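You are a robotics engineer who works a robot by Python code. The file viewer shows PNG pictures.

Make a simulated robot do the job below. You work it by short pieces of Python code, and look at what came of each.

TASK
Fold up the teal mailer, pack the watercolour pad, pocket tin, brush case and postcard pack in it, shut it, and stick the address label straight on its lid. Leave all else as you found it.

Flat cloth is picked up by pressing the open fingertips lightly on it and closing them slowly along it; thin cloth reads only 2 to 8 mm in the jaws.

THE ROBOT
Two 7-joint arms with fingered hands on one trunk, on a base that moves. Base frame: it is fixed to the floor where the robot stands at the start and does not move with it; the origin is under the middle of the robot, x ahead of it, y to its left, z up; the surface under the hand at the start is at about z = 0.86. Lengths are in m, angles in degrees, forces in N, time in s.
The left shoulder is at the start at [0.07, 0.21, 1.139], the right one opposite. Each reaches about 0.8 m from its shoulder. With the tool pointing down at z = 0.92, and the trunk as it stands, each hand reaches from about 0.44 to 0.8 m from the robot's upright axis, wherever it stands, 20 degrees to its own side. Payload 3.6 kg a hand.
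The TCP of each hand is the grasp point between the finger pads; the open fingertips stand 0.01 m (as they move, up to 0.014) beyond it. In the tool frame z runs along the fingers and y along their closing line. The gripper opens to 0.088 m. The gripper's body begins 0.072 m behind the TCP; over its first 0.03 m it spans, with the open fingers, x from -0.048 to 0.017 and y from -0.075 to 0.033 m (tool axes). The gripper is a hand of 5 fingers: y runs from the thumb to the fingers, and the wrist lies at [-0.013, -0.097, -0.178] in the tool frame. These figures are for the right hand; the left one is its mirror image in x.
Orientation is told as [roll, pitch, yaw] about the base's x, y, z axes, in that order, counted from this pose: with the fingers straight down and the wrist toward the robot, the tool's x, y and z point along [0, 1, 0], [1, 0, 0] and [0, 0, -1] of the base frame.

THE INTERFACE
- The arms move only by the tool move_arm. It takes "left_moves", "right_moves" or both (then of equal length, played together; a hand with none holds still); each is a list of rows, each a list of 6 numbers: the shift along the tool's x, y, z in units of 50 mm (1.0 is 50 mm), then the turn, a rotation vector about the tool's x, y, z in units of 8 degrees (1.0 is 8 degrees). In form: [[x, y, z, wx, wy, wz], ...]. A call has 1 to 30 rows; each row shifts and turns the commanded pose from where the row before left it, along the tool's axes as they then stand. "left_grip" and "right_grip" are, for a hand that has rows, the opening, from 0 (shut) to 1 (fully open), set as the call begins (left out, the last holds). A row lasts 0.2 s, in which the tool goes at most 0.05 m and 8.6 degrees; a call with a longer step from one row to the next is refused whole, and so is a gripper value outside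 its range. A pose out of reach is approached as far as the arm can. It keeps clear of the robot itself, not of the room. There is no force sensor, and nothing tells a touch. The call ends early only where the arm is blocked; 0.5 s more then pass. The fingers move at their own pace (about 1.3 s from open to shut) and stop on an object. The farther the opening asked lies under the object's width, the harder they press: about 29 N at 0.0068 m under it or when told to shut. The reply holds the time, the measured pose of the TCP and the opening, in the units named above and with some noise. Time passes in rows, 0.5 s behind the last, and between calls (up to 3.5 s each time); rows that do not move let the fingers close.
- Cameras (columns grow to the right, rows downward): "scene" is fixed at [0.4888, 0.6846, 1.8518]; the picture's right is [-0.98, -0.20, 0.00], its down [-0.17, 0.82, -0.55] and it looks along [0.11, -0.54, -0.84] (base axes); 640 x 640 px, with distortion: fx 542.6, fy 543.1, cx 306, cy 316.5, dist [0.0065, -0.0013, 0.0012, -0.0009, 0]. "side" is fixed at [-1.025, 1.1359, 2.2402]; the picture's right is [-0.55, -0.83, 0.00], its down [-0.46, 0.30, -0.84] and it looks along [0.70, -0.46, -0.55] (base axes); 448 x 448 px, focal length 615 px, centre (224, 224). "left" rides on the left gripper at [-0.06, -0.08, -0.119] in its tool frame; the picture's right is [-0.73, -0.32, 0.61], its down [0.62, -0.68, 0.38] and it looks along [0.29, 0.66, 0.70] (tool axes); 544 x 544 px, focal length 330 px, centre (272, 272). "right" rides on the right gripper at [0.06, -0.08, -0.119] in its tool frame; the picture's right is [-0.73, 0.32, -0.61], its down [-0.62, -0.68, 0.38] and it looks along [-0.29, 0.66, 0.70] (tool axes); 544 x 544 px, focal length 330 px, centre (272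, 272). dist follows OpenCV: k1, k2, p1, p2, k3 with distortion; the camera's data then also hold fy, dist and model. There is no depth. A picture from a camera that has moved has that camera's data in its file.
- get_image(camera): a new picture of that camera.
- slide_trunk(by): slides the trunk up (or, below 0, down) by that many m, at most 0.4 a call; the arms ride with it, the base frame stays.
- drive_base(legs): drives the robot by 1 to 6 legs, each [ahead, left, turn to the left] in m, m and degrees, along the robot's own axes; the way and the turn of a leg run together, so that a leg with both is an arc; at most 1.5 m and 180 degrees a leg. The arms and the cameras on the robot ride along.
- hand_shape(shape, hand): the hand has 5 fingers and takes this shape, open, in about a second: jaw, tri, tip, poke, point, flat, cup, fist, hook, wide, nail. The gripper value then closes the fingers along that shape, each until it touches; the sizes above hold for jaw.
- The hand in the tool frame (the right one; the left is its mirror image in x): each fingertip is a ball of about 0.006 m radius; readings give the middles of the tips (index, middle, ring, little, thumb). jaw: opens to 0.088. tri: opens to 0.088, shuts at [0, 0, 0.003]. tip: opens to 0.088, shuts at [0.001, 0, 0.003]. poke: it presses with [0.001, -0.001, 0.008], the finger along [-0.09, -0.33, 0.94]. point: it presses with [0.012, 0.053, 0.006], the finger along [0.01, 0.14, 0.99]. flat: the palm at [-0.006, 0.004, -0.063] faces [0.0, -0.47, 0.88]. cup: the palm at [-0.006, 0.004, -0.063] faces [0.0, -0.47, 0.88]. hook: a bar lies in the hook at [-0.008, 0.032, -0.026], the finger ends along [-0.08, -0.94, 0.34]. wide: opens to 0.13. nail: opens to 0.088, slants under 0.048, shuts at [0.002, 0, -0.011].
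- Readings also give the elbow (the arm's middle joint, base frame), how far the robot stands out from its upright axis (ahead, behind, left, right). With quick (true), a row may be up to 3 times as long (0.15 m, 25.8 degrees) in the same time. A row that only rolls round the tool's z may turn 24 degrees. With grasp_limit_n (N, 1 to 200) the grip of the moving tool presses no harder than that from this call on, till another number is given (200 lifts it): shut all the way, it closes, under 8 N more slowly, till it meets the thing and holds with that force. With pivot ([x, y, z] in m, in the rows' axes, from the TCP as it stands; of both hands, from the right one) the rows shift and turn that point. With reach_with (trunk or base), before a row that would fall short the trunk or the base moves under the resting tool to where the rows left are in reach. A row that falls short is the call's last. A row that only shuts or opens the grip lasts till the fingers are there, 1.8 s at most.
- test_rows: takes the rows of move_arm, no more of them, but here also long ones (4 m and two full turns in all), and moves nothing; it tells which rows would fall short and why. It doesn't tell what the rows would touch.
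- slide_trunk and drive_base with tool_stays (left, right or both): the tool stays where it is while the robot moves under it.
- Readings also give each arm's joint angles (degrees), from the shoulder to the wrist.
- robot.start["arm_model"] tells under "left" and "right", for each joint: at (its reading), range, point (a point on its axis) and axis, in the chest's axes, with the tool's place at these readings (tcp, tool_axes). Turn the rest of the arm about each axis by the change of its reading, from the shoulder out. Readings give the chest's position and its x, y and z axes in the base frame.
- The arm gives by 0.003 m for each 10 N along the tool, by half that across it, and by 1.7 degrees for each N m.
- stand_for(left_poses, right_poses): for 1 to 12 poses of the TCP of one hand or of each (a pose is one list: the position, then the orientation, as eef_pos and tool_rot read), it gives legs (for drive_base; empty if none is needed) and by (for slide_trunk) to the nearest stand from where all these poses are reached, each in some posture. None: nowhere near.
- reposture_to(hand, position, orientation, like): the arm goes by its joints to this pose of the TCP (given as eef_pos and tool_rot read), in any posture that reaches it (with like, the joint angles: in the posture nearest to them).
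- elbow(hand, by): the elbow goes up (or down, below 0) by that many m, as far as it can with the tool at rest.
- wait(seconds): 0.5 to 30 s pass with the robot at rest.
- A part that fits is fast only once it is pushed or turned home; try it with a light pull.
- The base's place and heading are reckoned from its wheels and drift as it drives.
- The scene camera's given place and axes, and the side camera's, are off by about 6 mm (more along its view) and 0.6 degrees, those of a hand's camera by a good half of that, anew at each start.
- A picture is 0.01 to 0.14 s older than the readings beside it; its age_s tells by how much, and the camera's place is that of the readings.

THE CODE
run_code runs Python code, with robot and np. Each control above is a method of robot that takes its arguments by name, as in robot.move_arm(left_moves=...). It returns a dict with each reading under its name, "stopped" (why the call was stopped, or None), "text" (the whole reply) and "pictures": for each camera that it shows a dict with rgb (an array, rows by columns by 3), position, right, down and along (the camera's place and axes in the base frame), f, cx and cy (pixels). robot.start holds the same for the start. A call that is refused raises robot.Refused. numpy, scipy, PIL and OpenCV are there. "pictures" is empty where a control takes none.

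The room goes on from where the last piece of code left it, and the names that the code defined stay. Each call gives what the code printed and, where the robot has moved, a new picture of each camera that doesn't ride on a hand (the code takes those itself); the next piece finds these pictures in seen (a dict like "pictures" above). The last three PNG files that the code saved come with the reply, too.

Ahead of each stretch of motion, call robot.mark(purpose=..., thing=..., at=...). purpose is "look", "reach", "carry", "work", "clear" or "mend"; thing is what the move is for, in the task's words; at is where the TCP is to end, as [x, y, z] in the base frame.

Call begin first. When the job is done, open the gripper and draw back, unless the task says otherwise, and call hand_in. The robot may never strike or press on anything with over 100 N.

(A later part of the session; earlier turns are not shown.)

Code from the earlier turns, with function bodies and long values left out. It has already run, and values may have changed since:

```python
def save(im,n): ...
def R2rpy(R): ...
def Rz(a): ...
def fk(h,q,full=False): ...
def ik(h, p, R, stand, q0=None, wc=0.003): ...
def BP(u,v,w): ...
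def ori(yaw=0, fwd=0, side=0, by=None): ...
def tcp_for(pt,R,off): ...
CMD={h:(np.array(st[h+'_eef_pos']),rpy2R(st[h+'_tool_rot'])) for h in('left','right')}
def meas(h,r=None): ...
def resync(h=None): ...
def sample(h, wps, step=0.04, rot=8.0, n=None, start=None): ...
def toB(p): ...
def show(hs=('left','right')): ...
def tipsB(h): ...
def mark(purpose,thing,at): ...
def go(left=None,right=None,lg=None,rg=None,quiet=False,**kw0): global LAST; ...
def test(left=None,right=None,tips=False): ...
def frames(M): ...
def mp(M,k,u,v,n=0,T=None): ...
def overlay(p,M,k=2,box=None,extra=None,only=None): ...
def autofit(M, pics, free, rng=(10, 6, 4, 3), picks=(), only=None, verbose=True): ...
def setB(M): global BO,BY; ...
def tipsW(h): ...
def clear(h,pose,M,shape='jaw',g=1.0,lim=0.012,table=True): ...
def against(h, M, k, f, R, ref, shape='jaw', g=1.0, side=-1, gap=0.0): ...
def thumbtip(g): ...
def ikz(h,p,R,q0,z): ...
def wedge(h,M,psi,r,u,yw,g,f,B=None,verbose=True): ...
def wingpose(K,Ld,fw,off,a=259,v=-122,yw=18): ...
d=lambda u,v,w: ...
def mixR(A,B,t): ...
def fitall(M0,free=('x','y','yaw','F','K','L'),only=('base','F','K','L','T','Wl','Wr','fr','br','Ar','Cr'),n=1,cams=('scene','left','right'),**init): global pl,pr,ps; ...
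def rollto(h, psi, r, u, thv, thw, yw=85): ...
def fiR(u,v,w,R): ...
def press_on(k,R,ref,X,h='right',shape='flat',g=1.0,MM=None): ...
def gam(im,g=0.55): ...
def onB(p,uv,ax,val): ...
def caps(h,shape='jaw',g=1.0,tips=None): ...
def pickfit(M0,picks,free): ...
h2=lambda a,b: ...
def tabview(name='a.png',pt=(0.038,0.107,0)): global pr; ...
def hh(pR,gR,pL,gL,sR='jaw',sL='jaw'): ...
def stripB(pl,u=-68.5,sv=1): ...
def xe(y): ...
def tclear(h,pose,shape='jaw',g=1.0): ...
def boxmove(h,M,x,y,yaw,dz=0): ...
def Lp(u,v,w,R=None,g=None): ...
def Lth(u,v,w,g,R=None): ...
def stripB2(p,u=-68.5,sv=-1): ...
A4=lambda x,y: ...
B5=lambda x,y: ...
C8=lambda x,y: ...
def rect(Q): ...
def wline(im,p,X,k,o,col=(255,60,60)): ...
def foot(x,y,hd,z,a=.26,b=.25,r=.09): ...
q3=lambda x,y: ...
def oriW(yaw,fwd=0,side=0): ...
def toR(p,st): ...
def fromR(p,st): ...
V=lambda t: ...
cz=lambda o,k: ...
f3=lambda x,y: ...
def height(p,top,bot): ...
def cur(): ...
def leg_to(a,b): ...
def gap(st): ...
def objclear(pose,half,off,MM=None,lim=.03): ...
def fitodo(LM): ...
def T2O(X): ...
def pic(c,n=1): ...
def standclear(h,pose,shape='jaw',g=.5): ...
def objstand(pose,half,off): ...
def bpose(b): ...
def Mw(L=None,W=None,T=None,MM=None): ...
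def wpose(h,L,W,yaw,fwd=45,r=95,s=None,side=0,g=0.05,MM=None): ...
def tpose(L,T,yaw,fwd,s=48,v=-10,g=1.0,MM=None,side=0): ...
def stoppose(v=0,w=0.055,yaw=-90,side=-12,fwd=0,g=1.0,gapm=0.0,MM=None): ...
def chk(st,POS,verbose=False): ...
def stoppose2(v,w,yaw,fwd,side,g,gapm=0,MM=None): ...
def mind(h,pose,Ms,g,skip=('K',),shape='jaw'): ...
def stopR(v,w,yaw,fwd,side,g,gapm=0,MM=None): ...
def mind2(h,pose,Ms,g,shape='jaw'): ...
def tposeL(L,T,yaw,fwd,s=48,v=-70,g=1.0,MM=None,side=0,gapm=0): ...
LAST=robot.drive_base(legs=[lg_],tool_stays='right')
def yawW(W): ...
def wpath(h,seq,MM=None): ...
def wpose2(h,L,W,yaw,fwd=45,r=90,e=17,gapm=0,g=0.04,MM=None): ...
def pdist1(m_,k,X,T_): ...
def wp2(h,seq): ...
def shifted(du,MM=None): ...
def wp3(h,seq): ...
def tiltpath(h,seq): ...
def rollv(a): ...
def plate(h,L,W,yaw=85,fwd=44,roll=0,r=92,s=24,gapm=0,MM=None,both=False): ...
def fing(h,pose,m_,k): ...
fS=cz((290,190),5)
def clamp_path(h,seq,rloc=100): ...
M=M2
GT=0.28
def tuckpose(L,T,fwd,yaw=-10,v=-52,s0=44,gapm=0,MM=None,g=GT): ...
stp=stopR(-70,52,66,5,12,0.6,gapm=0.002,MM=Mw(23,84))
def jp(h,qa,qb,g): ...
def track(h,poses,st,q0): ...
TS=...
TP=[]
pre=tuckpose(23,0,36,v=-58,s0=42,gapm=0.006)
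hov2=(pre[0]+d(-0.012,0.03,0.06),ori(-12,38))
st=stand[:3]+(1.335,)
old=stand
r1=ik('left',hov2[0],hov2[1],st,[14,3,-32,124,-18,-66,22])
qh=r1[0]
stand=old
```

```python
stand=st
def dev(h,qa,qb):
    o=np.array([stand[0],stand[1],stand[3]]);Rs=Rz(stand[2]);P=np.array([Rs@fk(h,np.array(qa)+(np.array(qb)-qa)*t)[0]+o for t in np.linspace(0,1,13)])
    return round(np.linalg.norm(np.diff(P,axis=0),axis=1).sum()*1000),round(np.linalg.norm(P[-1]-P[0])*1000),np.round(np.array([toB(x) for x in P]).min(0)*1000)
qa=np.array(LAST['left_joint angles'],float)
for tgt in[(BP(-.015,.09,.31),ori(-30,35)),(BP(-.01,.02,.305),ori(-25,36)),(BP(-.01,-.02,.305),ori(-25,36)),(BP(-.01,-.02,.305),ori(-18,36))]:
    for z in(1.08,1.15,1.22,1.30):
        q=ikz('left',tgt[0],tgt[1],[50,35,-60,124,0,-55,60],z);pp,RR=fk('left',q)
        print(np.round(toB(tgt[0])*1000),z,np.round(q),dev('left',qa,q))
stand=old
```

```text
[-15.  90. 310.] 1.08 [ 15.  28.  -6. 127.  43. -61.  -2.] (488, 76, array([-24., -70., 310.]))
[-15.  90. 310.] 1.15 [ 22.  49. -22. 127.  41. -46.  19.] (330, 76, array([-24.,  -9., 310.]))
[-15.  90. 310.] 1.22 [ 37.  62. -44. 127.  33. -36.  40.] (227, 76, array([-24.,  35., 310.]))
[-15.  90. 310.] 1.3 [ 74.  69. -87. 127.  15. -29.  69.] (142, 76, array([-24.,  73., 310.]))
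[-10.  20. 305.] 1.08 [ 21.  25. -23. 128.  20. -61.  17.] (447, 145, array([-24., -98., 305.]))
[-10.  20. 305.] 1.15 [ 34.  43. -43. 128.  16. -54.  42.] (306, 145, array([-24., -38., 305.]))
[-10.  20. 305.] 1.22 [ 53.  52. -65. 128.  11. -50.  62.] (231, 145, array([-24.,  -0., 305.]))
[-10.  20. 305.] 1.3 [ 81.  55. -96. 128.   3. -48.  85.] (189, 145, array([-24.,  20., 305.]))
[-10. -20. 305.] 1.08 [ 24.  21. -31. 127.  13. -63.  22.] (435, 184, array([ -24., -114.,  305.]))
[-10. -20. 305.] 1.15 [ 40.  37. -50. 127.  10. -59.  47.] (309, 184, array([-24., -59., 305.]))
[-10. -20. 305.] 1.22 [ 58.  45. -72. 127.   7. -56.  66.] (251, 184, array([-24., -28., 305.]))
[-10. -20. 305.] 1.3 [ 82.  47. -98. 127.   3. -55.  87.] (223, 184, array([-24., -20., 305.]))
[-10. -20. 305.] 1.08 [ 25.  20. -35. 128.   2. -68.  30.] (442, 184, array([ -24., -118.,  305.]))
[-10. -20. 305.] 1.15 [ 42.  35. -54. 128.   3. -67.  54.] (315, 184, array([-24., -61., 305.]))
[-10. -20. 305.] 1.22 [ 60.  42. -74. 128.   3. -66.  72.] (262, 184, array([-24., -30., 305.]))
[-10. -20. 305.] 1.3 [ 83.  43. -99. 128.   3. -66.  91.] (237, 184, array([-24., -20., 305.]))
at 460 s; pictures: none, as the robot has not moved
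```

```python
tg=(BP(-.012,-.022,.305),ori(-20,36))
mark('reach','mailer tuck flap',pre[0])
LAST=robot.slide_trunk(by=0.095,tool_stays='right');print(LAST['stopped']);resync();show()
stand=tuple(cur())+(LAST['chest position'][2],)
q=ikz('left',tg[0],tg[1],[50,35,-60,124,0,-55,60],1.19);print(np.round(q),dev('left',np.array(LAST['left_joint angles'],float),q))
LAST=robot.reposture_to(hand='left',position=[float(x) for x in tg[0]],orientation=[float(x) for x in R2rpy(tg[1])],like=[float(x) for x in q]);print(LAST['stopped']);resync();show()
La=sample('left',[(pre[0]+d(-0.006,0.004,0.03),pre[1],0.025),(pre[0],pre[1],0.015)])
Ra=sample('right',[(stp[0]+d(0.022,-0.025,0.045),ori(66,7,12)),(stp[0]+d(0.012,-0.004,0.008),stp[1],0.025),(stp[0],stp[1],0.012)])
TPe=[tuckpose(L,T,f,v=-58,s0=42) for L,T,f in[(58,110,54),(63,106,52),(68,103,50)]]
print(len(La),len(Ra),test(La+TP+TPe,Ra))
```

```text
None
left B [-18.3 164.3 329.3] err mm [0. 0. 0.] deg [0. 0. 0.] w 0.0811 q [136, 66, -146, 114, -52, 18, 149]
right B [  85.9 -155.7  121.6] err mm [0. 0. 0.] deg [0. 0. 0.] w 0.053 q [85, 23, -128, 52, -1, 40, 95]
t 461.7 chest [-0.0103, 0.0125, 1.331] stopped None
[ 53.  41. -65. 128.   5. -65.  63.] (278, 185, array([-24., -40., 305.]))
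None
left B [-11.7 -22.  306.3] err mm [0. 0. 0.] deg [0. 0. 0.] w 0.0811 q [52, 40, -65, 129, 4, -66, 63]
right B [  87.7 -156.7  120.5] err mm [0. 0. 0.] deg [0. 0. 0.] w 0.053 q [85, 23, -128, 52, -1, 40, 95]
t 464.3 chest [-0.0112, 0.0111, 1.3325] stopped None
4 5 True
at 464 s; pictures: scene, side
```

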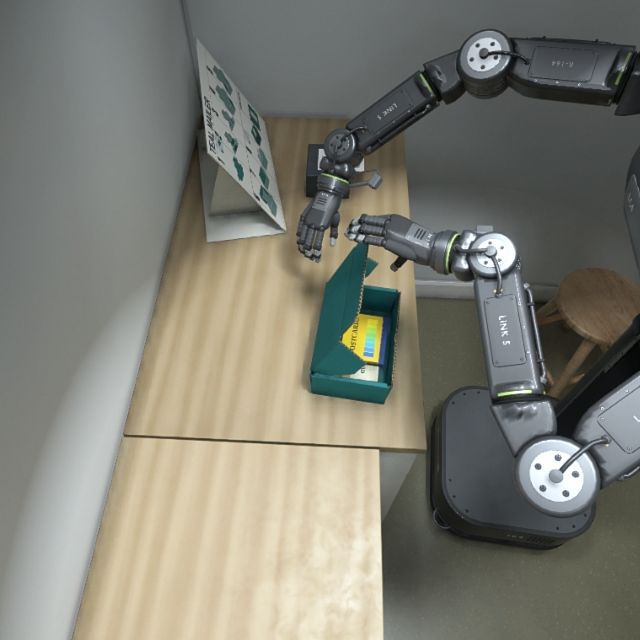

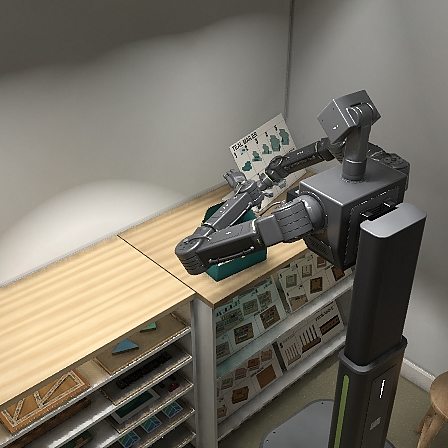

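```python
La=sample('left',[(pre[0]+d(-0.006,0.004,0.03),pre[1],0.025),(pre[0],pre[1],0.015)],n=6)
Ra=sample('right',[(stp[0]+d(0.022,-0.025,0.045),ori(66,7,12)),(stp[0]+d(0.012,-0.004,0.008),stp[1],0.025),(stp[0],stp[1],0.012)],n=6)
mark('reach','mailer tuck flap',pre[0])
if test(La,Ra): go(La,Ra,lg=0.19)
ps=pic('scene',3);pr=pic('right',2);pl=pic('left',2)
save(overlay(ps,M,5,(290,190,450,440)),'a.png');save(overlay(pl,M,2),'b.png');save(overlay(pr,M,2),'c.png')
print(np.round((tipsW('left')-meas('left')[0])@meas('left')[1]*1000,1));print(np.round(tipsB('right')*1000,1))
T_=frames(M)['T'];print(np.round((tipsW('left')-T_[1])@T_[0]*1000,1))
```

```text
left B [  5.5 -57.1 242.4] err mm [ 0.2 -0.  -1.6] deg [ 0.   0.2 -0.2] w 0.0239 q [46, 27, -70, 118, -14, -73, 69]
right B [  72.5 -100.4   50.6] err mm [-2.3  1.   0.7] deg [-0.3  0.1 -0.2] w 0.053 q [73, 9, -124, 33, -13, 44, 104]
t 466.8 chest [-0.0103, 0.0109, 1.3344] stopped None
[[ -4.7  18.2   4.1]
 [  8.5  18.5   2.6]
 [ 23.5  19.5  -0.5]
 [ 35.9  21.5 -10. ]
 [  0.  -19.2   3.3]]
[[  80.9  -68.5   51.1]
 [  93.4  -75.5   46.9]
 [ 106.2  -80.2   47.8]
 [ 121.3  -84.9   57. ]
 [  58.8 -129.5   44.4]]
[[330.  -64.8 -13.5]
 [330.7 -51.7 -15.6]
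 [333.  -36.8 -18.3]
 [341.8 -23.9 -19.9]
 [320.7 -54.7  21.6]]
at 467 s; pictures: scene, side, a.png, b.png, c.png
```

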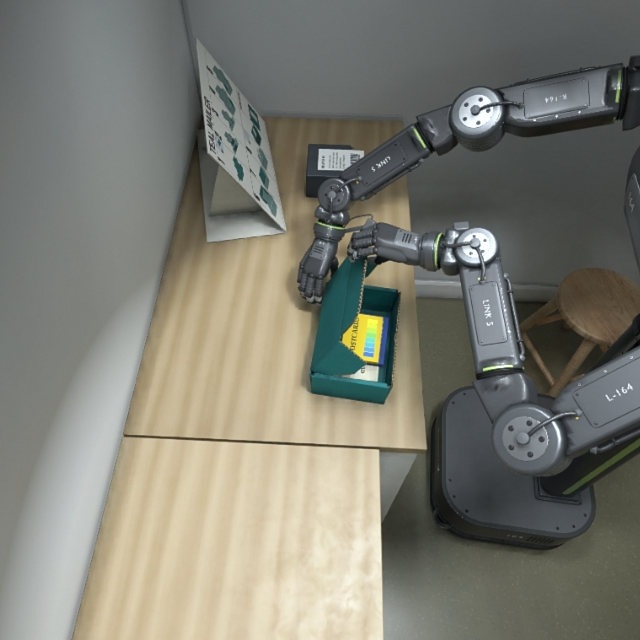

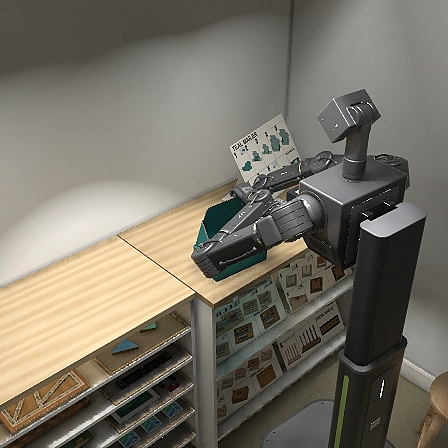

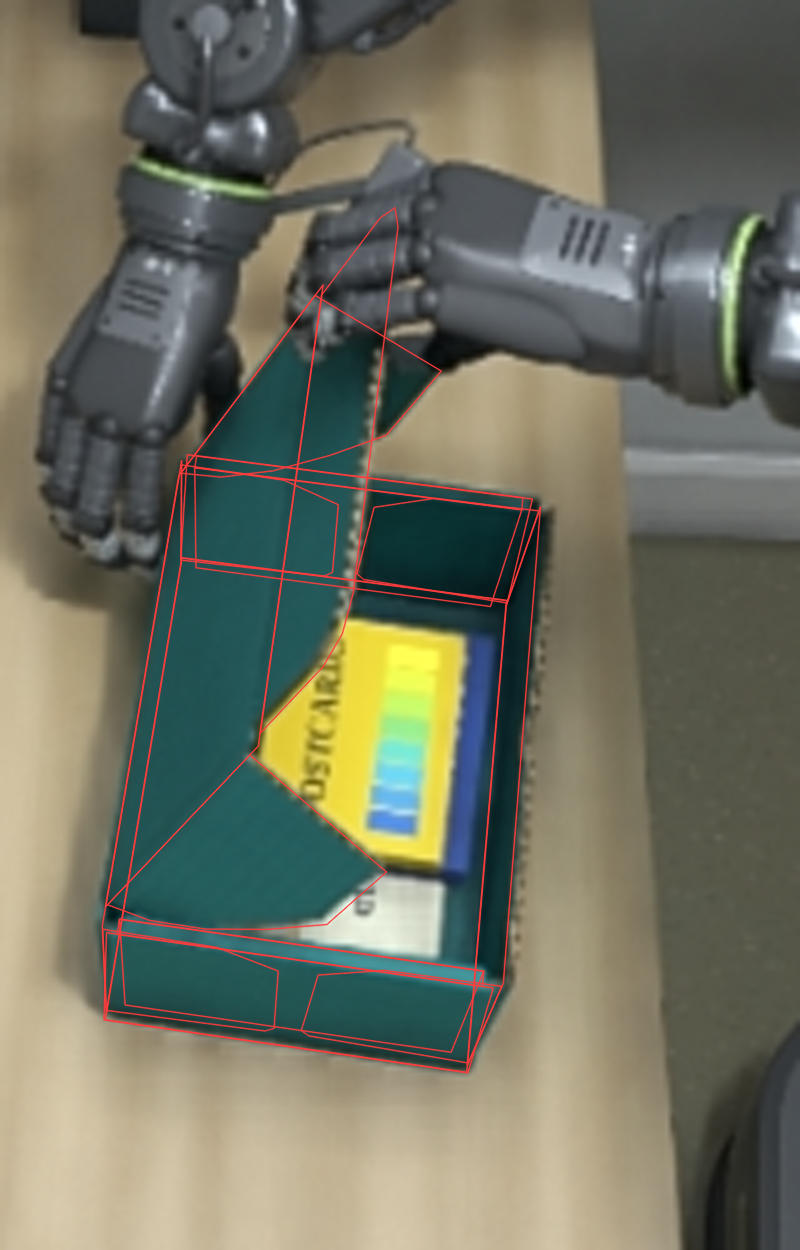

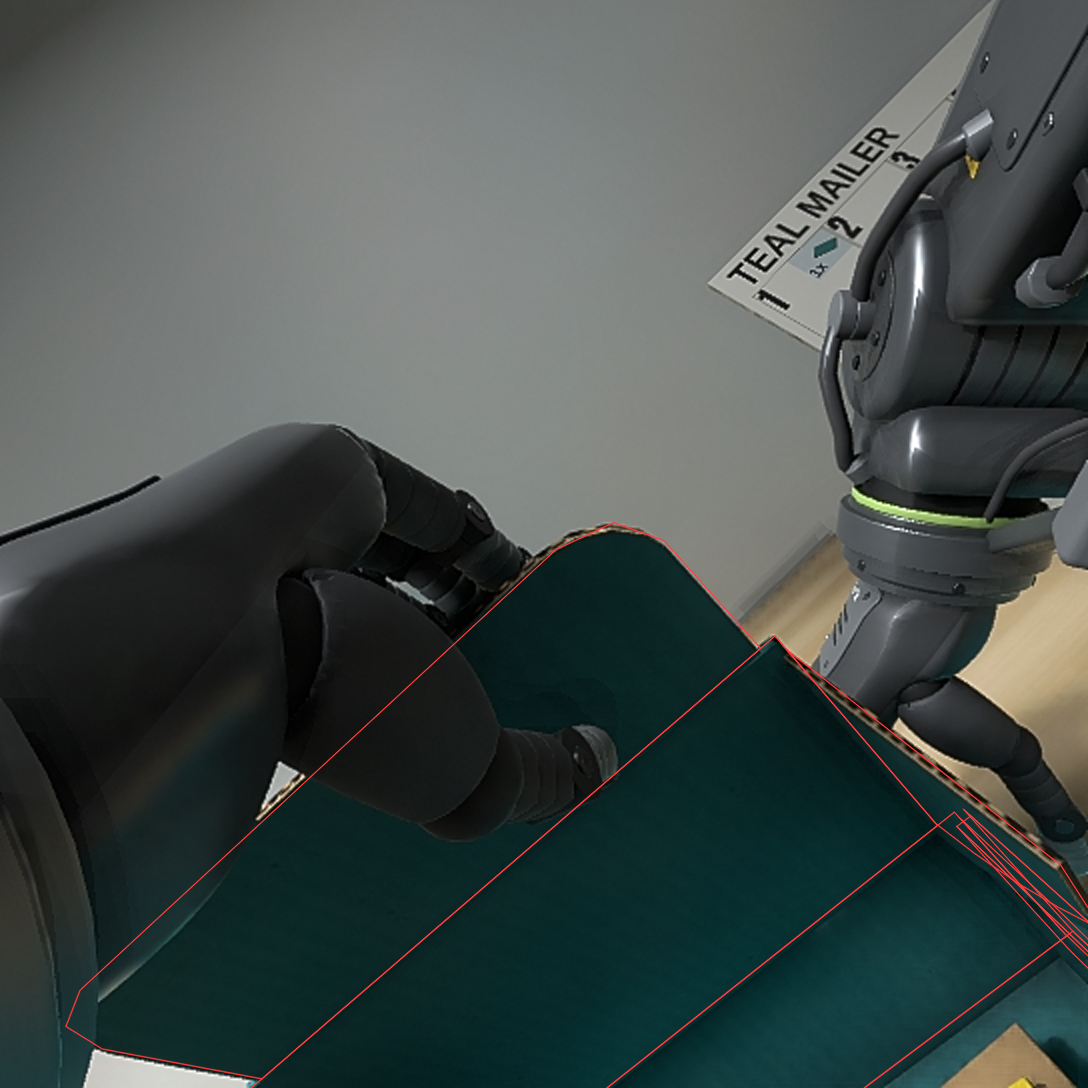

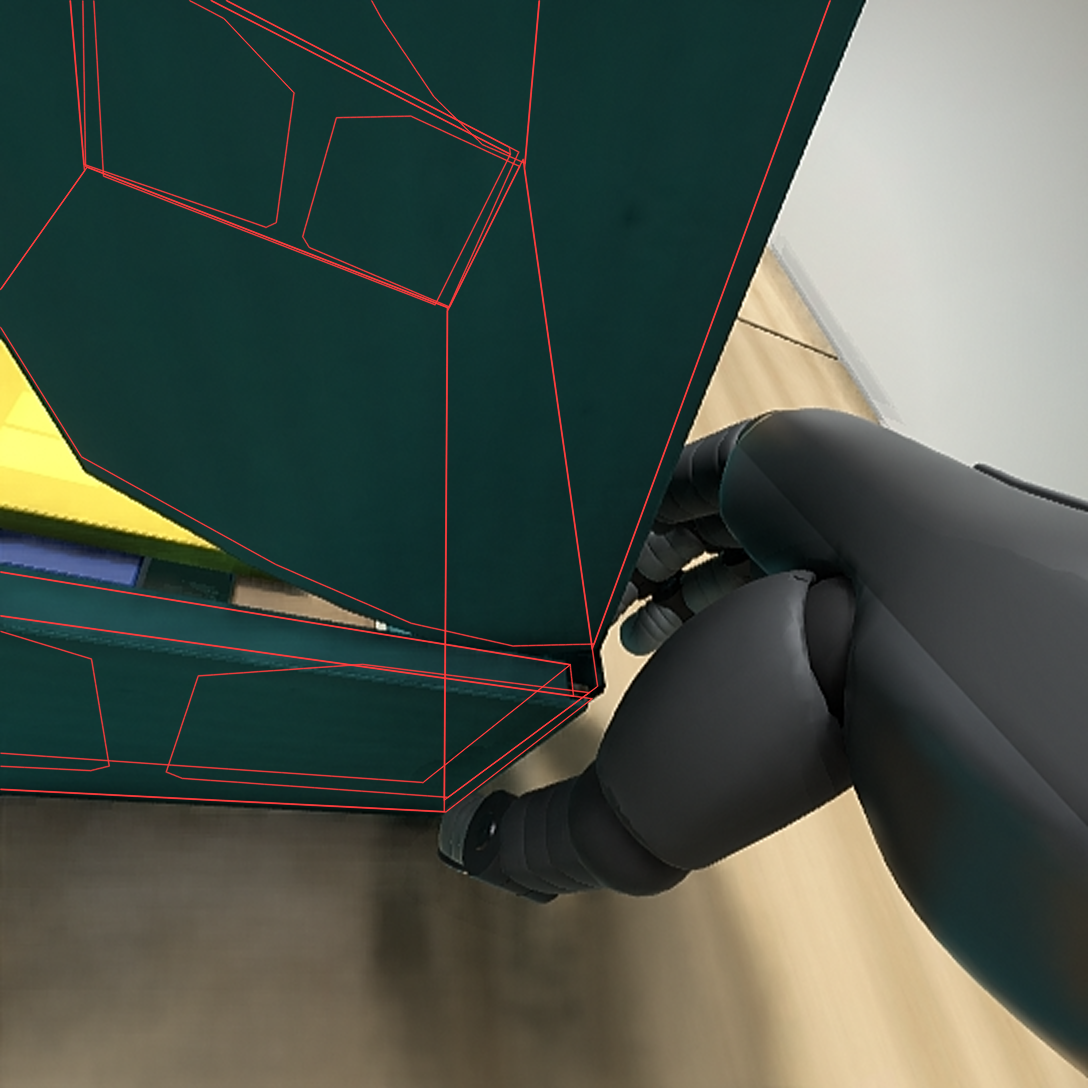

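```python
mark('work','mailer tuck flap',TP[-1][0])
seg=[TP[0]]+sample('left',[(p[0],p[1],0.014) for p in TP[1:6]],start=TP[0])
print(len(seg))
if test(seg,None): go(seg,None)
ps=pic('scene',3);pr=pic('right',2);pl=pic('left',2);M2=Mw(48,86,33)
save(overlay(ps,M2,5,(290,190,450,440)),'a.png');save(overlay(pl,M2,2),'b.png');save(overlay(pr,M2,2),'c.png')
```

```text
9
left B [-80.1 -56.7 174.7] err mm [-0.   0.4 -2.7] deg [ 0.   0.2 -0.2] w 0.0229 q [20, 26, -65, 125, -33, -70, 64]
t 469.1 chest [-0.0113, 0.0111, 1.3332] stopped None
at 469 s; pictures: scene, side, a.png, b.png, c.png
```

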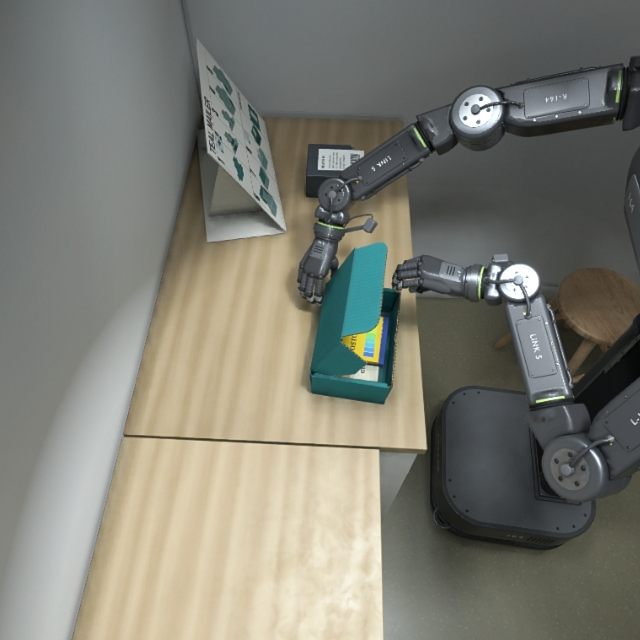

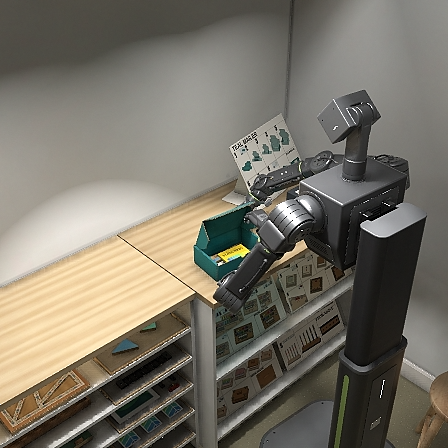

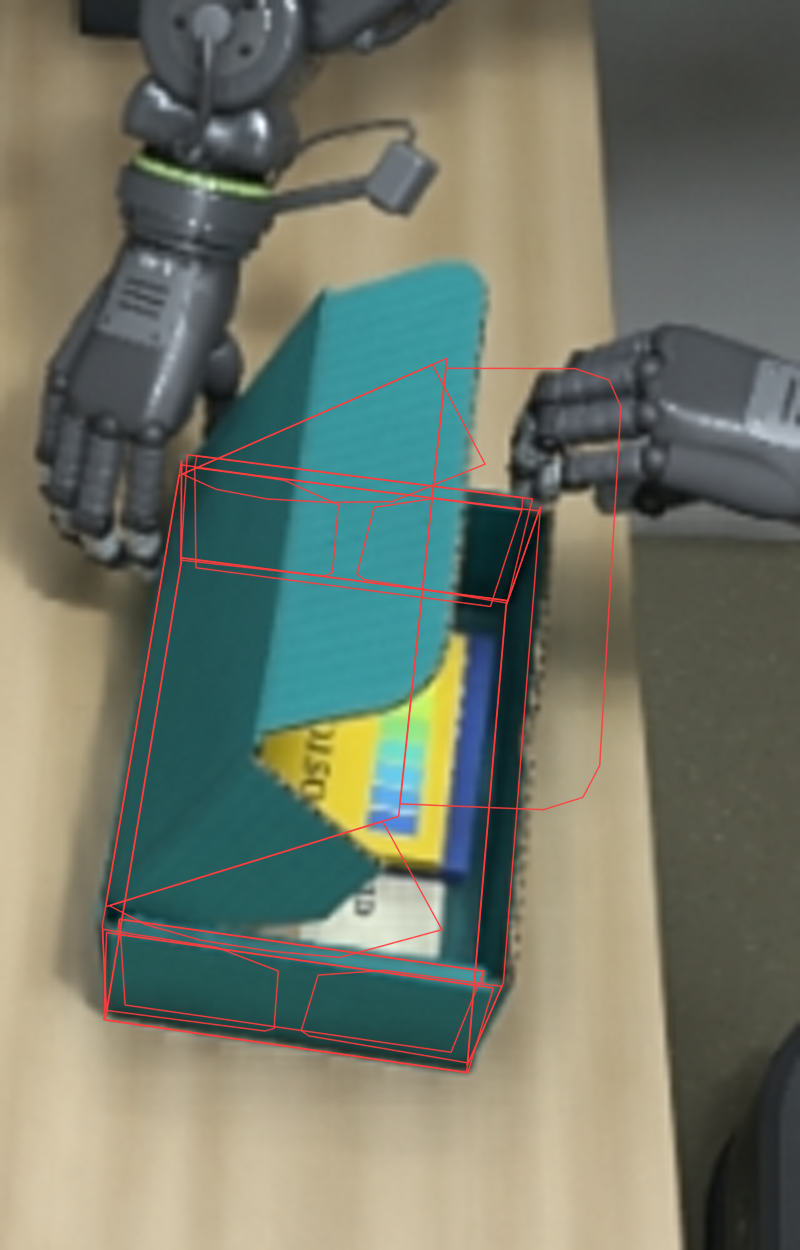

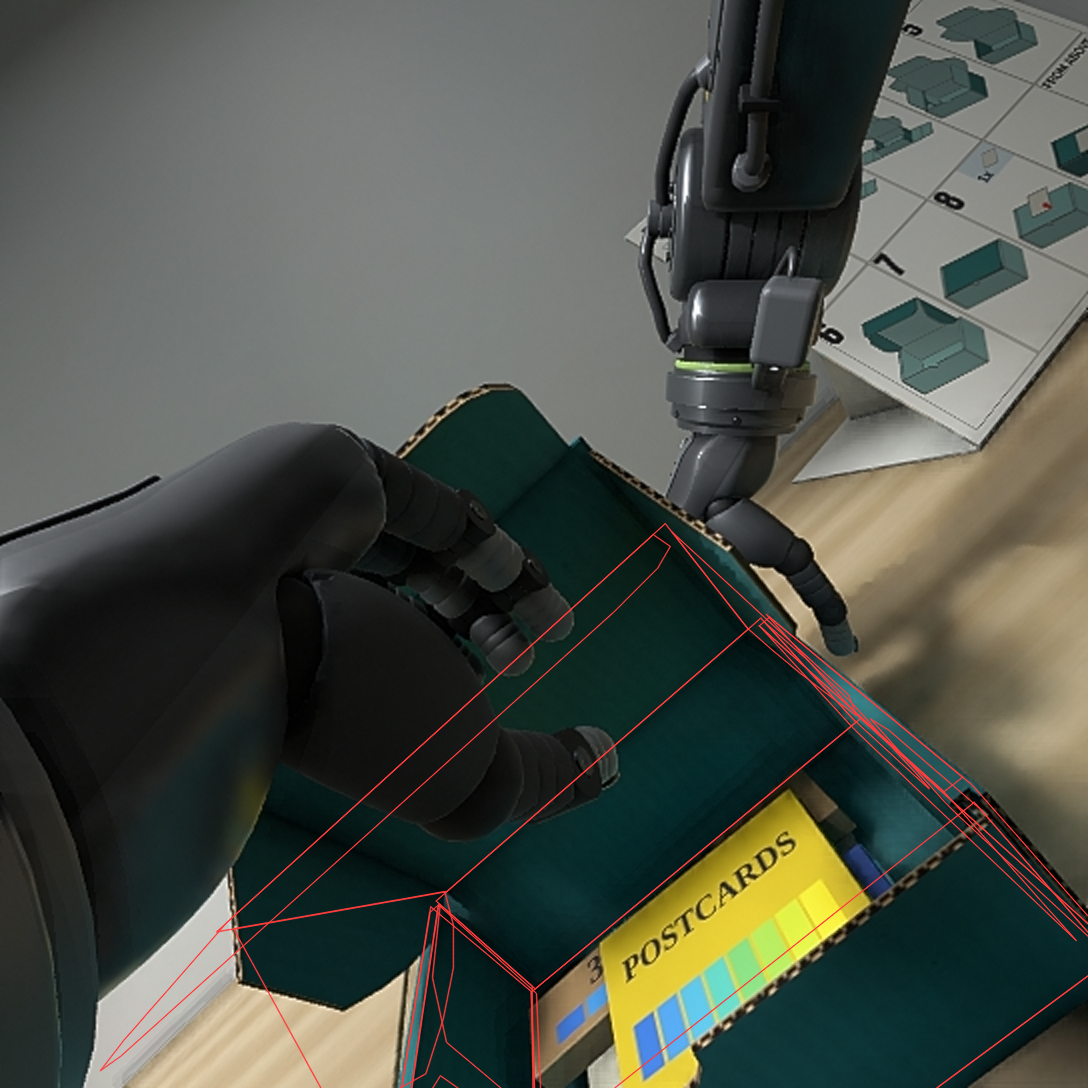

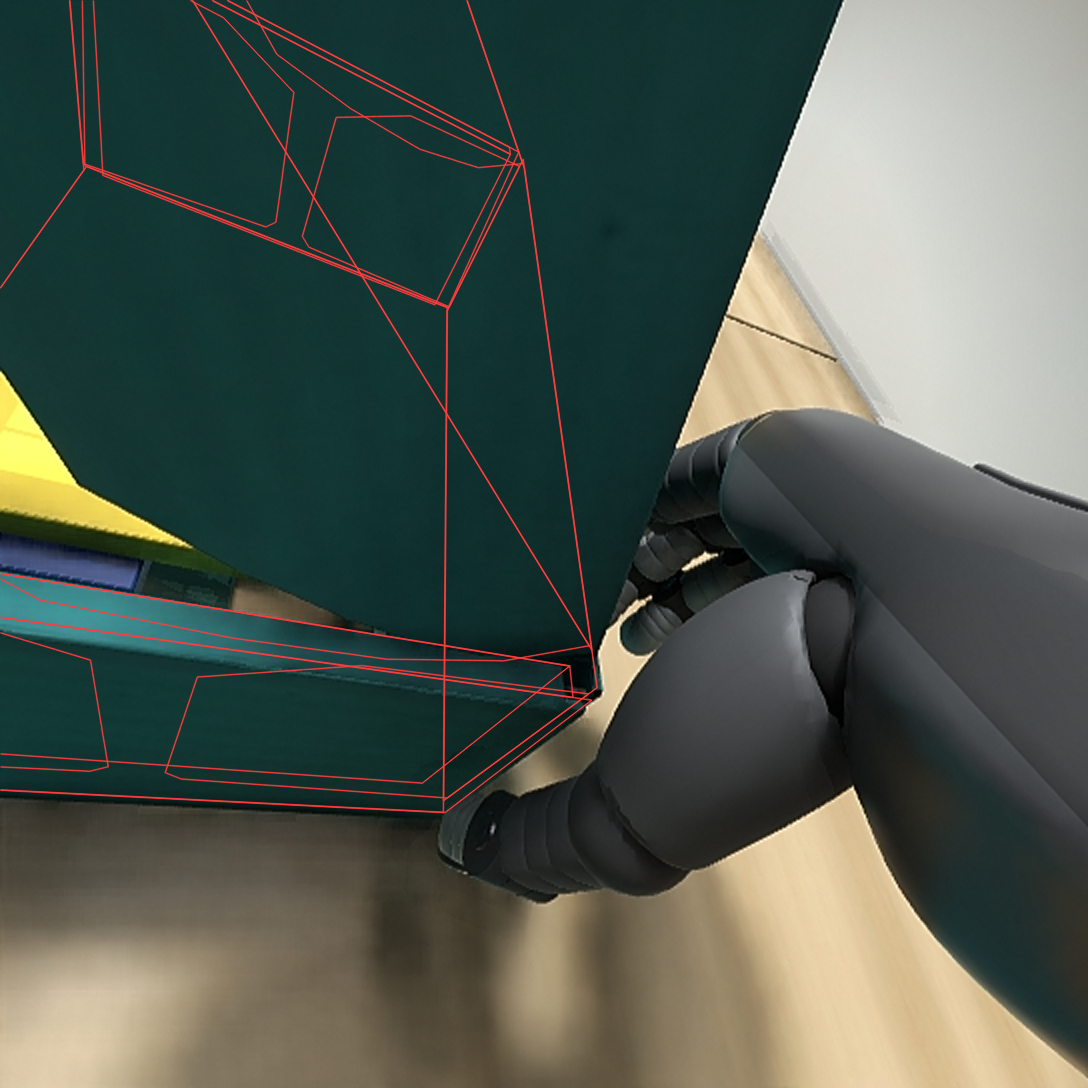

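```python
picks=[(ps,'L',(287,102.5),fS(256,748)),(ps,'L',(287,-102.5),fS(325,288)),(ps,'T',(354,-79),fS(487,290)),(ps,'T',(354,79),fS(447,650)),(ps,'Wl',(256,168.5),fS(388,872)),(pl,'L',(287,-102.5),h2(580,440)),(pl,'Wl',(256,168.5),h2(239,982)),(pl,'Wl',(208,168.5),h2(344,1009)),(pr,'Wr',(208,-168.5),h2(78,484))]
M2=pickfit(Mw(24,81,35),picks,['L','T','Wl','Wr'])
M2=autofit(M2,[ps,pl],['x','y','yaw','L','T','Wl'],rng=(3,3));M=M2;setB(M)
save(overlay(ps,M,5,(290,190,450,440)),'a.png');save(overlay(pl,M,2),'b.png')
def corner(L,W,yaw,fwd,side,roll,rt,st_,g,MM=None):
    m_=Mw(L,W,MM=MM);T_=frames(m_);R=rollv(roll)@ori(yaw,fwd,side);N,X,r_=caps('right','jaw',g);X=X@R.T
    p=tcp_for(mp(m_,'Wr',147+rt,-(102.5+st_),-7.3,T=T_),R,thumbtip(g))
    th=np.isin(N,['thumb','thenar']);DL=pdist1(m_,'L',X+p,T_)-r_;DW=pdist1(m_,'Wr',X+p,T_)-r_
    i=np.where(~th)[0][DL[~th].argmin()];Y=((X[i]+p)-T_['L'][1])@T_['L'][0]*1000;j=DW.argmin()
    corner.info=(str(N[i]),round(DL[i]*1000,1),np.round(Y).tolist(),'wing',str(N[j]),round(DW[j]*1000,1),'thL %.0f'%(DL[th].min()*1000))
    return (p,R)
for yaw in(30,45,60):
  for side in(12,25):
    for fwd in(5,20):
      for g in(0.5,0.7):
        p_=corner(24,95,yaw,fwd,side,0,75,30,g);print(yaw,side,fwd,g,corner.info,round(ik('right',*p_,stand,LAST['right_joint angles'])[2]))
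```

```text
{'L': 23.1025, 'T': 37.2362, 'Wl': 80.3924, 'Wr': 79.4883} [ 0.6 -0.4 -0.2 -0.6 -0.9 -0.1 -0.   0.7 -0.1 -0.4 -2.  -2.3 -0.5 -0.3
  0.5  0.6 -2.1 -0.4]
{'x': np.float64(0.5152), 'y': np.float64(0.1062), 'yaw': np.float64(2.3), 'L': np.float64(23.3), 'T': np.float64(36.9), 'Wl': np.float64(80.7)} n {'base': 20, 'F': 41, 'K': 56, 'L': 48, 'T': 39, 'Wl': 28, 'bl': 5, 'fl': 7, 'Al': 46, 'Wr': 28, 'br': 1, 'fr': 8, 'Ar': 23, 'Br': 17, 'Cr': 3, 'Bl': 8, 'Cl': 12} med 0.52
30 12 5 0.5 ('index', np.float64(6.7), [210.0, -75.0, -14.0], 'wing', 'thumb', np.float64(-0.1), 'thL 6') 38
30 12 5 0.7 ('palm', np.float64(15.1), [299.0, -112.0, -28.0], 'wing', 'thumb', np.float64(-0.1), 'thL 0') 38
30 12 20 0.5 ('indexP', np.float64(5.6), [289.0, -108.0, -15.0], 'wing', 'thumb', np.float64(-0.1), 'thL 23') 47
30 12 20 0.7 ('palm', np.float64(10.3), [301.0, -115.0, -18.0], 'wing', 'thumb', np.float64(-0.1), 'thL 16') 49
30 25 5 0.5 ('index', np.float64(7.2), [211.0, -75.0, -14.0], 'wing', 'thumb', np.float64(-0.1), 'thL 17') 11
30 25 5 0.7 ('index', np.float64(21.4), [206.0, -67.0, -29.0], 'wing', 'thumb', np.float64(-0.1), 'thL 13') 11
30 25 20 0.5 ('index', np.float64(9.6), [225.0, -77.0, -17.0], 'wing', 'thumb', np.float64(-0.1), 'thL 23') 56
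30 25 20 0.7 ('indexP', np.float64(21.9), [282.0, -116.0, -29.0], 'wing', 'thumb', np.float64(-0.1), 'thL 22') 55
45 12 5 0.5 ('index', np.float64(-2.4), [214.0, -64.0, -5.0], 'wing', 'thumb', np.float64(-0.1), 'thL 5') 6
45 12 5 0.7 ('index', np.float64(9.3), [210.0, -52.0, -16.0], 'wing', 'thumb', np.float64(-0.1), 'thL -1') 7
45 12 20 0.5 ('index', np.float64(0.8), [228.0, -67.0, -8.0], 'wing', 'thumb', np.float64(-0.1), 'thL 23') 48
45 12 20 0.7 ('palm', np.float64(9.3), [300.0, -110.0, -20.0], 'wing', 'thumb', np.float64(-0.1), 'thL 16') 48
45 25 5 0.5 ('index', np.float64(-1.9), [215.0, -64.0, -5.0], 'wing', 'thumb', np.float64(-0.1), 'thL 16') 25
45 25 5 0.7 ('index', np.float64(9.8), [211.0, -52.0, -17.0], 'wing', 'thumb', np.float64(-0.1), 'thL 11') 26
45 25 20 0.5 ('index', np.float64(1.1), [229.0, -67.0, -8.0], 'wing', 'thumb', np.float64(-0.1), 'thL 22') 41
45 25 20 0.7 ('index', np.float64(13.8), [230.0, -55.0, -21.0], 'wing', 'thumb', np.float64(-0.1), 'thL 20') 41
60 12 5 0.5 ('index', np.float64(-6.4), [231.0, -58.0, -1.0], 'wing', 'thumb', np.float64(-0.1), 'thL 5') 30
60 12 5 0.7 ('index', np.float64(-5.5), [216.0, -42.0, -2.0], 'wing', 'thenar', np.float64(-0.5), 'thL -2') 30
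60 12 20 0.5 ('index', np.float64(-6.6), [236.0, -61.0, 1.0], 'wing', 'thumb', np.float64(-0.1), 'thL 22') 43
60 12 20 0.7 ('index', np.float64(-0.4), [234.0, -45.0, -7.0], 'wing', 'thumb', np.float64(-0.1), 'thL 15') 43
60 25 5 0.5 ('index', np.float64(-6.8), [227.0, -59.0, -1.0], 'wing', 'thumb', np.float64(-0.1), 'thL 13') 37
60 25 5 0.7 ('index', np.float64(-4.9), [217.0, -42.0, -2.0], 'wing', 'thumb', np.float64(-0.1), 'thL 8') 36
60 25 20 0.5 ('index', np.float64(-7.0), [237.0, -62.0, -0.0], 'wing', 'thumb', np.float64(-0.1), 'thL 20') 40
60 25 20 0.7 ('index', np.float64(-0.0), [235.0, -46.0, -7.0], 'wing', 'thumb', np.float64(-0.1), 'thL 18') 40
at 469 s; pictures: a.png, b.png
```

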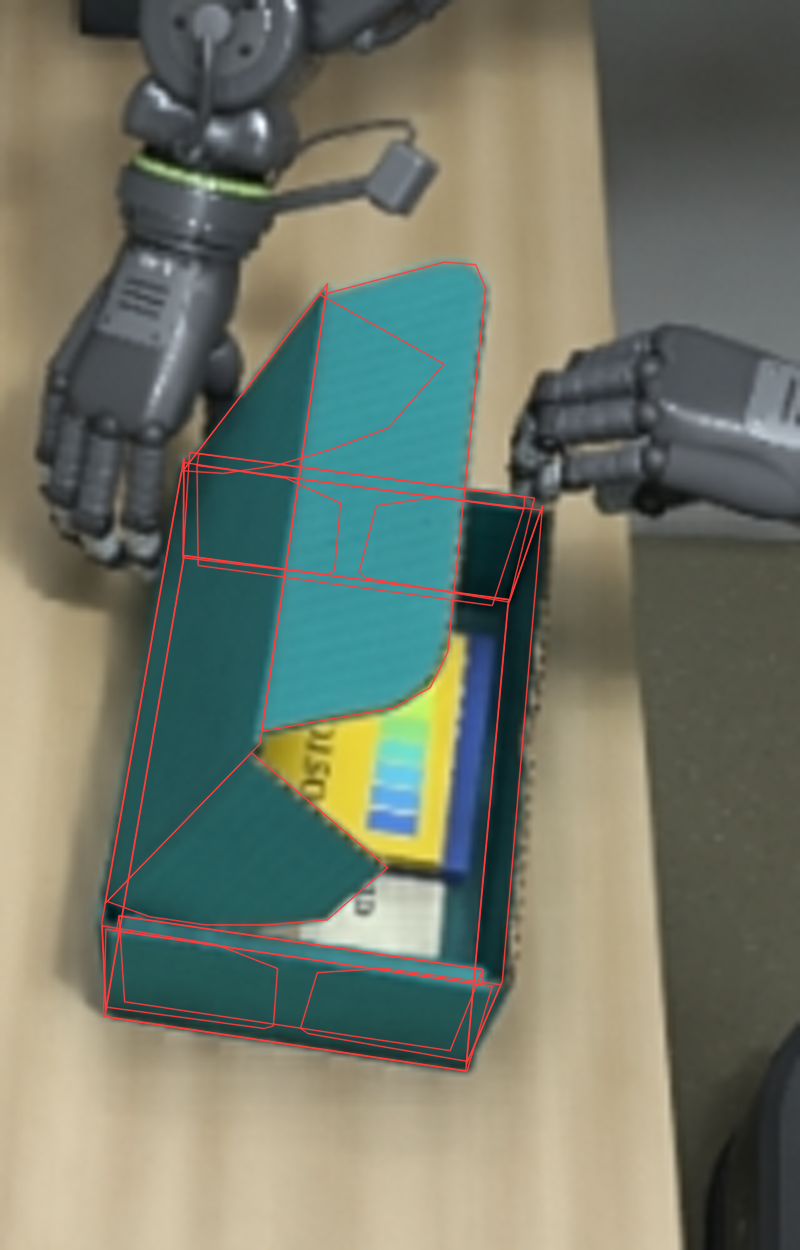

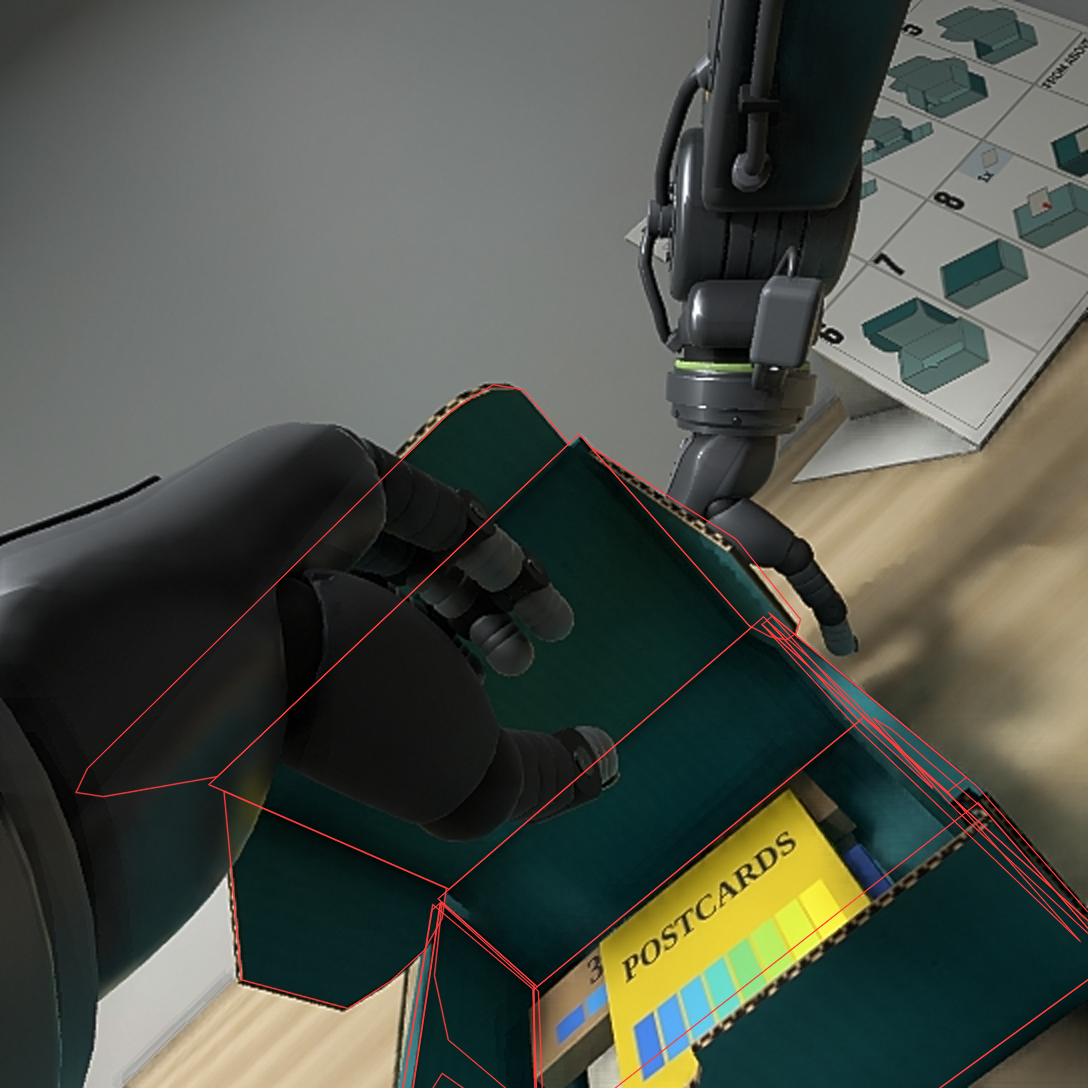

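```python
GR=0.6
def cornerT(L,W,roll,rt=88,yaw=50,fwd=18,side=20,gapL=0.0):
    best=None
    for st_ in np.arange(20,50,0.5):
        p_=corner(L,W,yaw,fwd,side,roll,rt,st_,GR)
        if corner.info[1]<=gapL*1000: break
    cornerT.s=st_;return p_
def lwing(L,W,r=96,s=37,yaw=-35,fwd=40,gapm=0):
    return against('left',Mw(L,W),'Wl',(147+r,102.5+s),ori(yaw,fwd,0),np.array([-.005,.006+.0435*GT,.003]),'jaw',GT,gap=gapm)
c0=cornerT(23.3,96,0);print(np.round(toB(c0[0])*1000),cornerT.s,corner.info,clear('right',c0,Mw(23.3,96),'jaw',GR,.02))
l0=lwing(23.3,96);print(np.round(toB(l0[0])*1000),against.info,clear('left',l0,Mw(23.3,96),'jaw',GT,.02))
def ride(pose,L0,L1,frac=1.0,ref=np.zeros(3),extra=np.eye(3)):
    T0=frames(Mw(L0))['L'];T1=frames(Mw(L1))['L'];X=pose[0]+pose[1]@ref;X1=T1[0]@(T0[0].T@(X-T0[1]))+T1[1];R_=extra@rollv((L1-L0)*frac)@pose[1]
    return (X1-R_@ref,R_)
idxR=np.array([.005,.006+.043*GR,.003]);idxL=np.array([-.005,.006+.043*GT,.003])
for L in(35,45,55):
    c=ride(c0,23.3,L,0.9,idxR);l=ride(l0,23.3,min(L,45),0.3,idxL)
    print(L,np.round(toB(c[0])*1000),clear('right',c,Mw(L,96),'jaw',GR,.015),round(ik('right',*c,stand,LAST['right_joint angles'])[2]),'|',clear('left',l,Mw(min(L,45),96),'jaw',GT,.015),round(ik('left',*l,stand,LAST['left_joint angles'])[2]))
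c55=ride(c0,23.3,52,0.9,idxR)
for L,yw,fr in[(60,7,0.2),(68,13,0),(76,18,-0.1)]:
    c=ride(c55,52,L,fr,idxR,Rz(yw));print(L,np.round(toB(c[0])*1000),np.round(toB(c[0]+c[1]@thumbtip(GR))*1000),clear('right',c,Mw(L,88),'jaw',GR,.015),round(ik('right',*c,stand,LAST['right_joint angles'])[2]))
```

```text
[ 31. -83. 155.] 33.0 ('index', np.float64(-0.0), [242.0, -56.0, -7.0], 'wing', 'thumb', np.float64(-0.1), 'thL 22') L:index -0, T:indexP 11, Wr:thumb -0
[ -6. 119. 140.] (np.str_('index'), [243.0, 140.0, -7.0]) Wl:index -0
35 [ 15. -83. 145.] L:index -0, T:indexP 12, Wr:thumb -0 37 | Wl:index -0 21
45 [  4. -83. 134.] L:index -0, T:indexP 13, Wr:thumb -0 51 | Wl:index -0, Al:thumb 15, Bl:thumb 15 19
55 [ -6. -83. 121.] L:index -0, T:indexP 14, Wr:thumb -0 49 | Wl:index -0, Al:thumb 15, Bl:thumb 15 19
60 [ -8. -84. 115.] [ -18. -109.   95.] L:index 0, Wr:thumb -2, Ar:thumb 14, Br:thumb 13, Cr:thumb 13 54
68 [-12. -85. 104.] [ -20. -110.   85.] L:index 0, Wr:thumb -1, fr:thumb 11, Ar:thumb 3, Br:thumb 3, Cr:thumb 3 59
76 [-16. -85.  92.] [ -22. -111.   74.] L:index 0, Wr:thumb 1, fr:thumb 0, Ar:thumb -5, Br:thumb -6, Cr:thumb -3 51
at 469 s; pictures: none, as the robot has not moved
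```

```python
nL=-frames(M)['L'][0][:,2]
preR=(c0[0]+d(0,-0.016,0)+nL*0.005,c0[1]);preL=(l0[0]+d(0,0.017,0),l0[1])
Ra=sample('right',[(BP(0.078,-0.110,0.092),mixR(CMD['right'][1],c0[1],0.3),0.025),(BP(0.058,-0.106,0.142),mixR(CMD['right'][1],c0[1],0.85),0.025),(preR[0],preR[1],0.015)],n=8)
La=sample('left',[(BP(-0.085,0.03,0.165),ori(-16,37)),(BP(-0.07,0.13,0.15),ori(-27,39)),(BP(-0.035,0.146,0.142),ori(-34,40),0.03),(preL[0],preL[1],0.02)],n=8)
for a,b in zip(La,Ra): print(np.round(toB(a[0])*1000),clear('left',a,M,'jaw',GT,.015),'|',np.round(toB(b[0])*1000),clear('right',b,M,'jaw',GR,.012))
sq=[0.010,0.005,0.0]
Rs=[(c0[0]+d(0,-t,0)+nL*(0.002+t*0.2),c0[1]) for t in sq];Ls=[(l0[0]+d(0,t,0),l0[1]) for t in sq]
Lt=[28,33,38,43]
Rt=[ride(c0,23.3,L,0.9,idxR) for L in Lt];Lt_=[ride(l0,23.3,L,0.3,idxL) for L in Lt]
if test(La+Ls+Lt_,Ra+Rs+Rt):
    mark('mend','mailer lid wings',c0[0])
    go(La+Ls,Ra+Rs)
ps=pic('scene',3);pr=pic('right',2);pl=pic('left',2);M2=Mw(24,96)
save(overlay(ps,M2,5,(290,190,450,440)),'a.png');save(overlay(pl,M2,2),'b.png');save(overlay(pr,M2,2),'c.png')
```

```text
[-82. -19. 172.]  | [  77. -104.   67.] K:index 4, L:index 4
[-84.  19. 167.]  | [  78. -108.   85.] K:index 12, L:index 10
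[-81.  56. 161.]  | [  74. -109.  102.] 
[-76.  93. 156.]  | [  67. -108.  118.] 
[-70. 130. 150.]  | [  61. -107.  135.] 
[-44. 142. 144.] Wl:index 11 | [  53. -104.  145.] 
[-24. 142. 141.] Wl:index 10 | [  45. -102.  151.] L:index 10, Wr:thumb 11
[ -6. 136. 140.] Wl:index 7 | [ 36. -99. 157.] L:index 5, Wr:thumb 7
left B [ -4.5 120.4 139.7] err mm [ 1.1  1.6 -0.6] deg [-0.   0.1  0. ] w 0.0236 q [20, 56, -48, 103, -45, -1, 98]
right B [ 29.1 -82.4 158.5] err mm [-4.   0.9  2.3] deg [-0.2  0.3  0.2] w 0.0527 q [85, 33, -117, 83, -12, 14, 115]
t 472.0 chest [-0.0115, 0.0116, 1.3337] stopped None
at 472 s; pictures: scene, side, a.png, b.png, c.png
```

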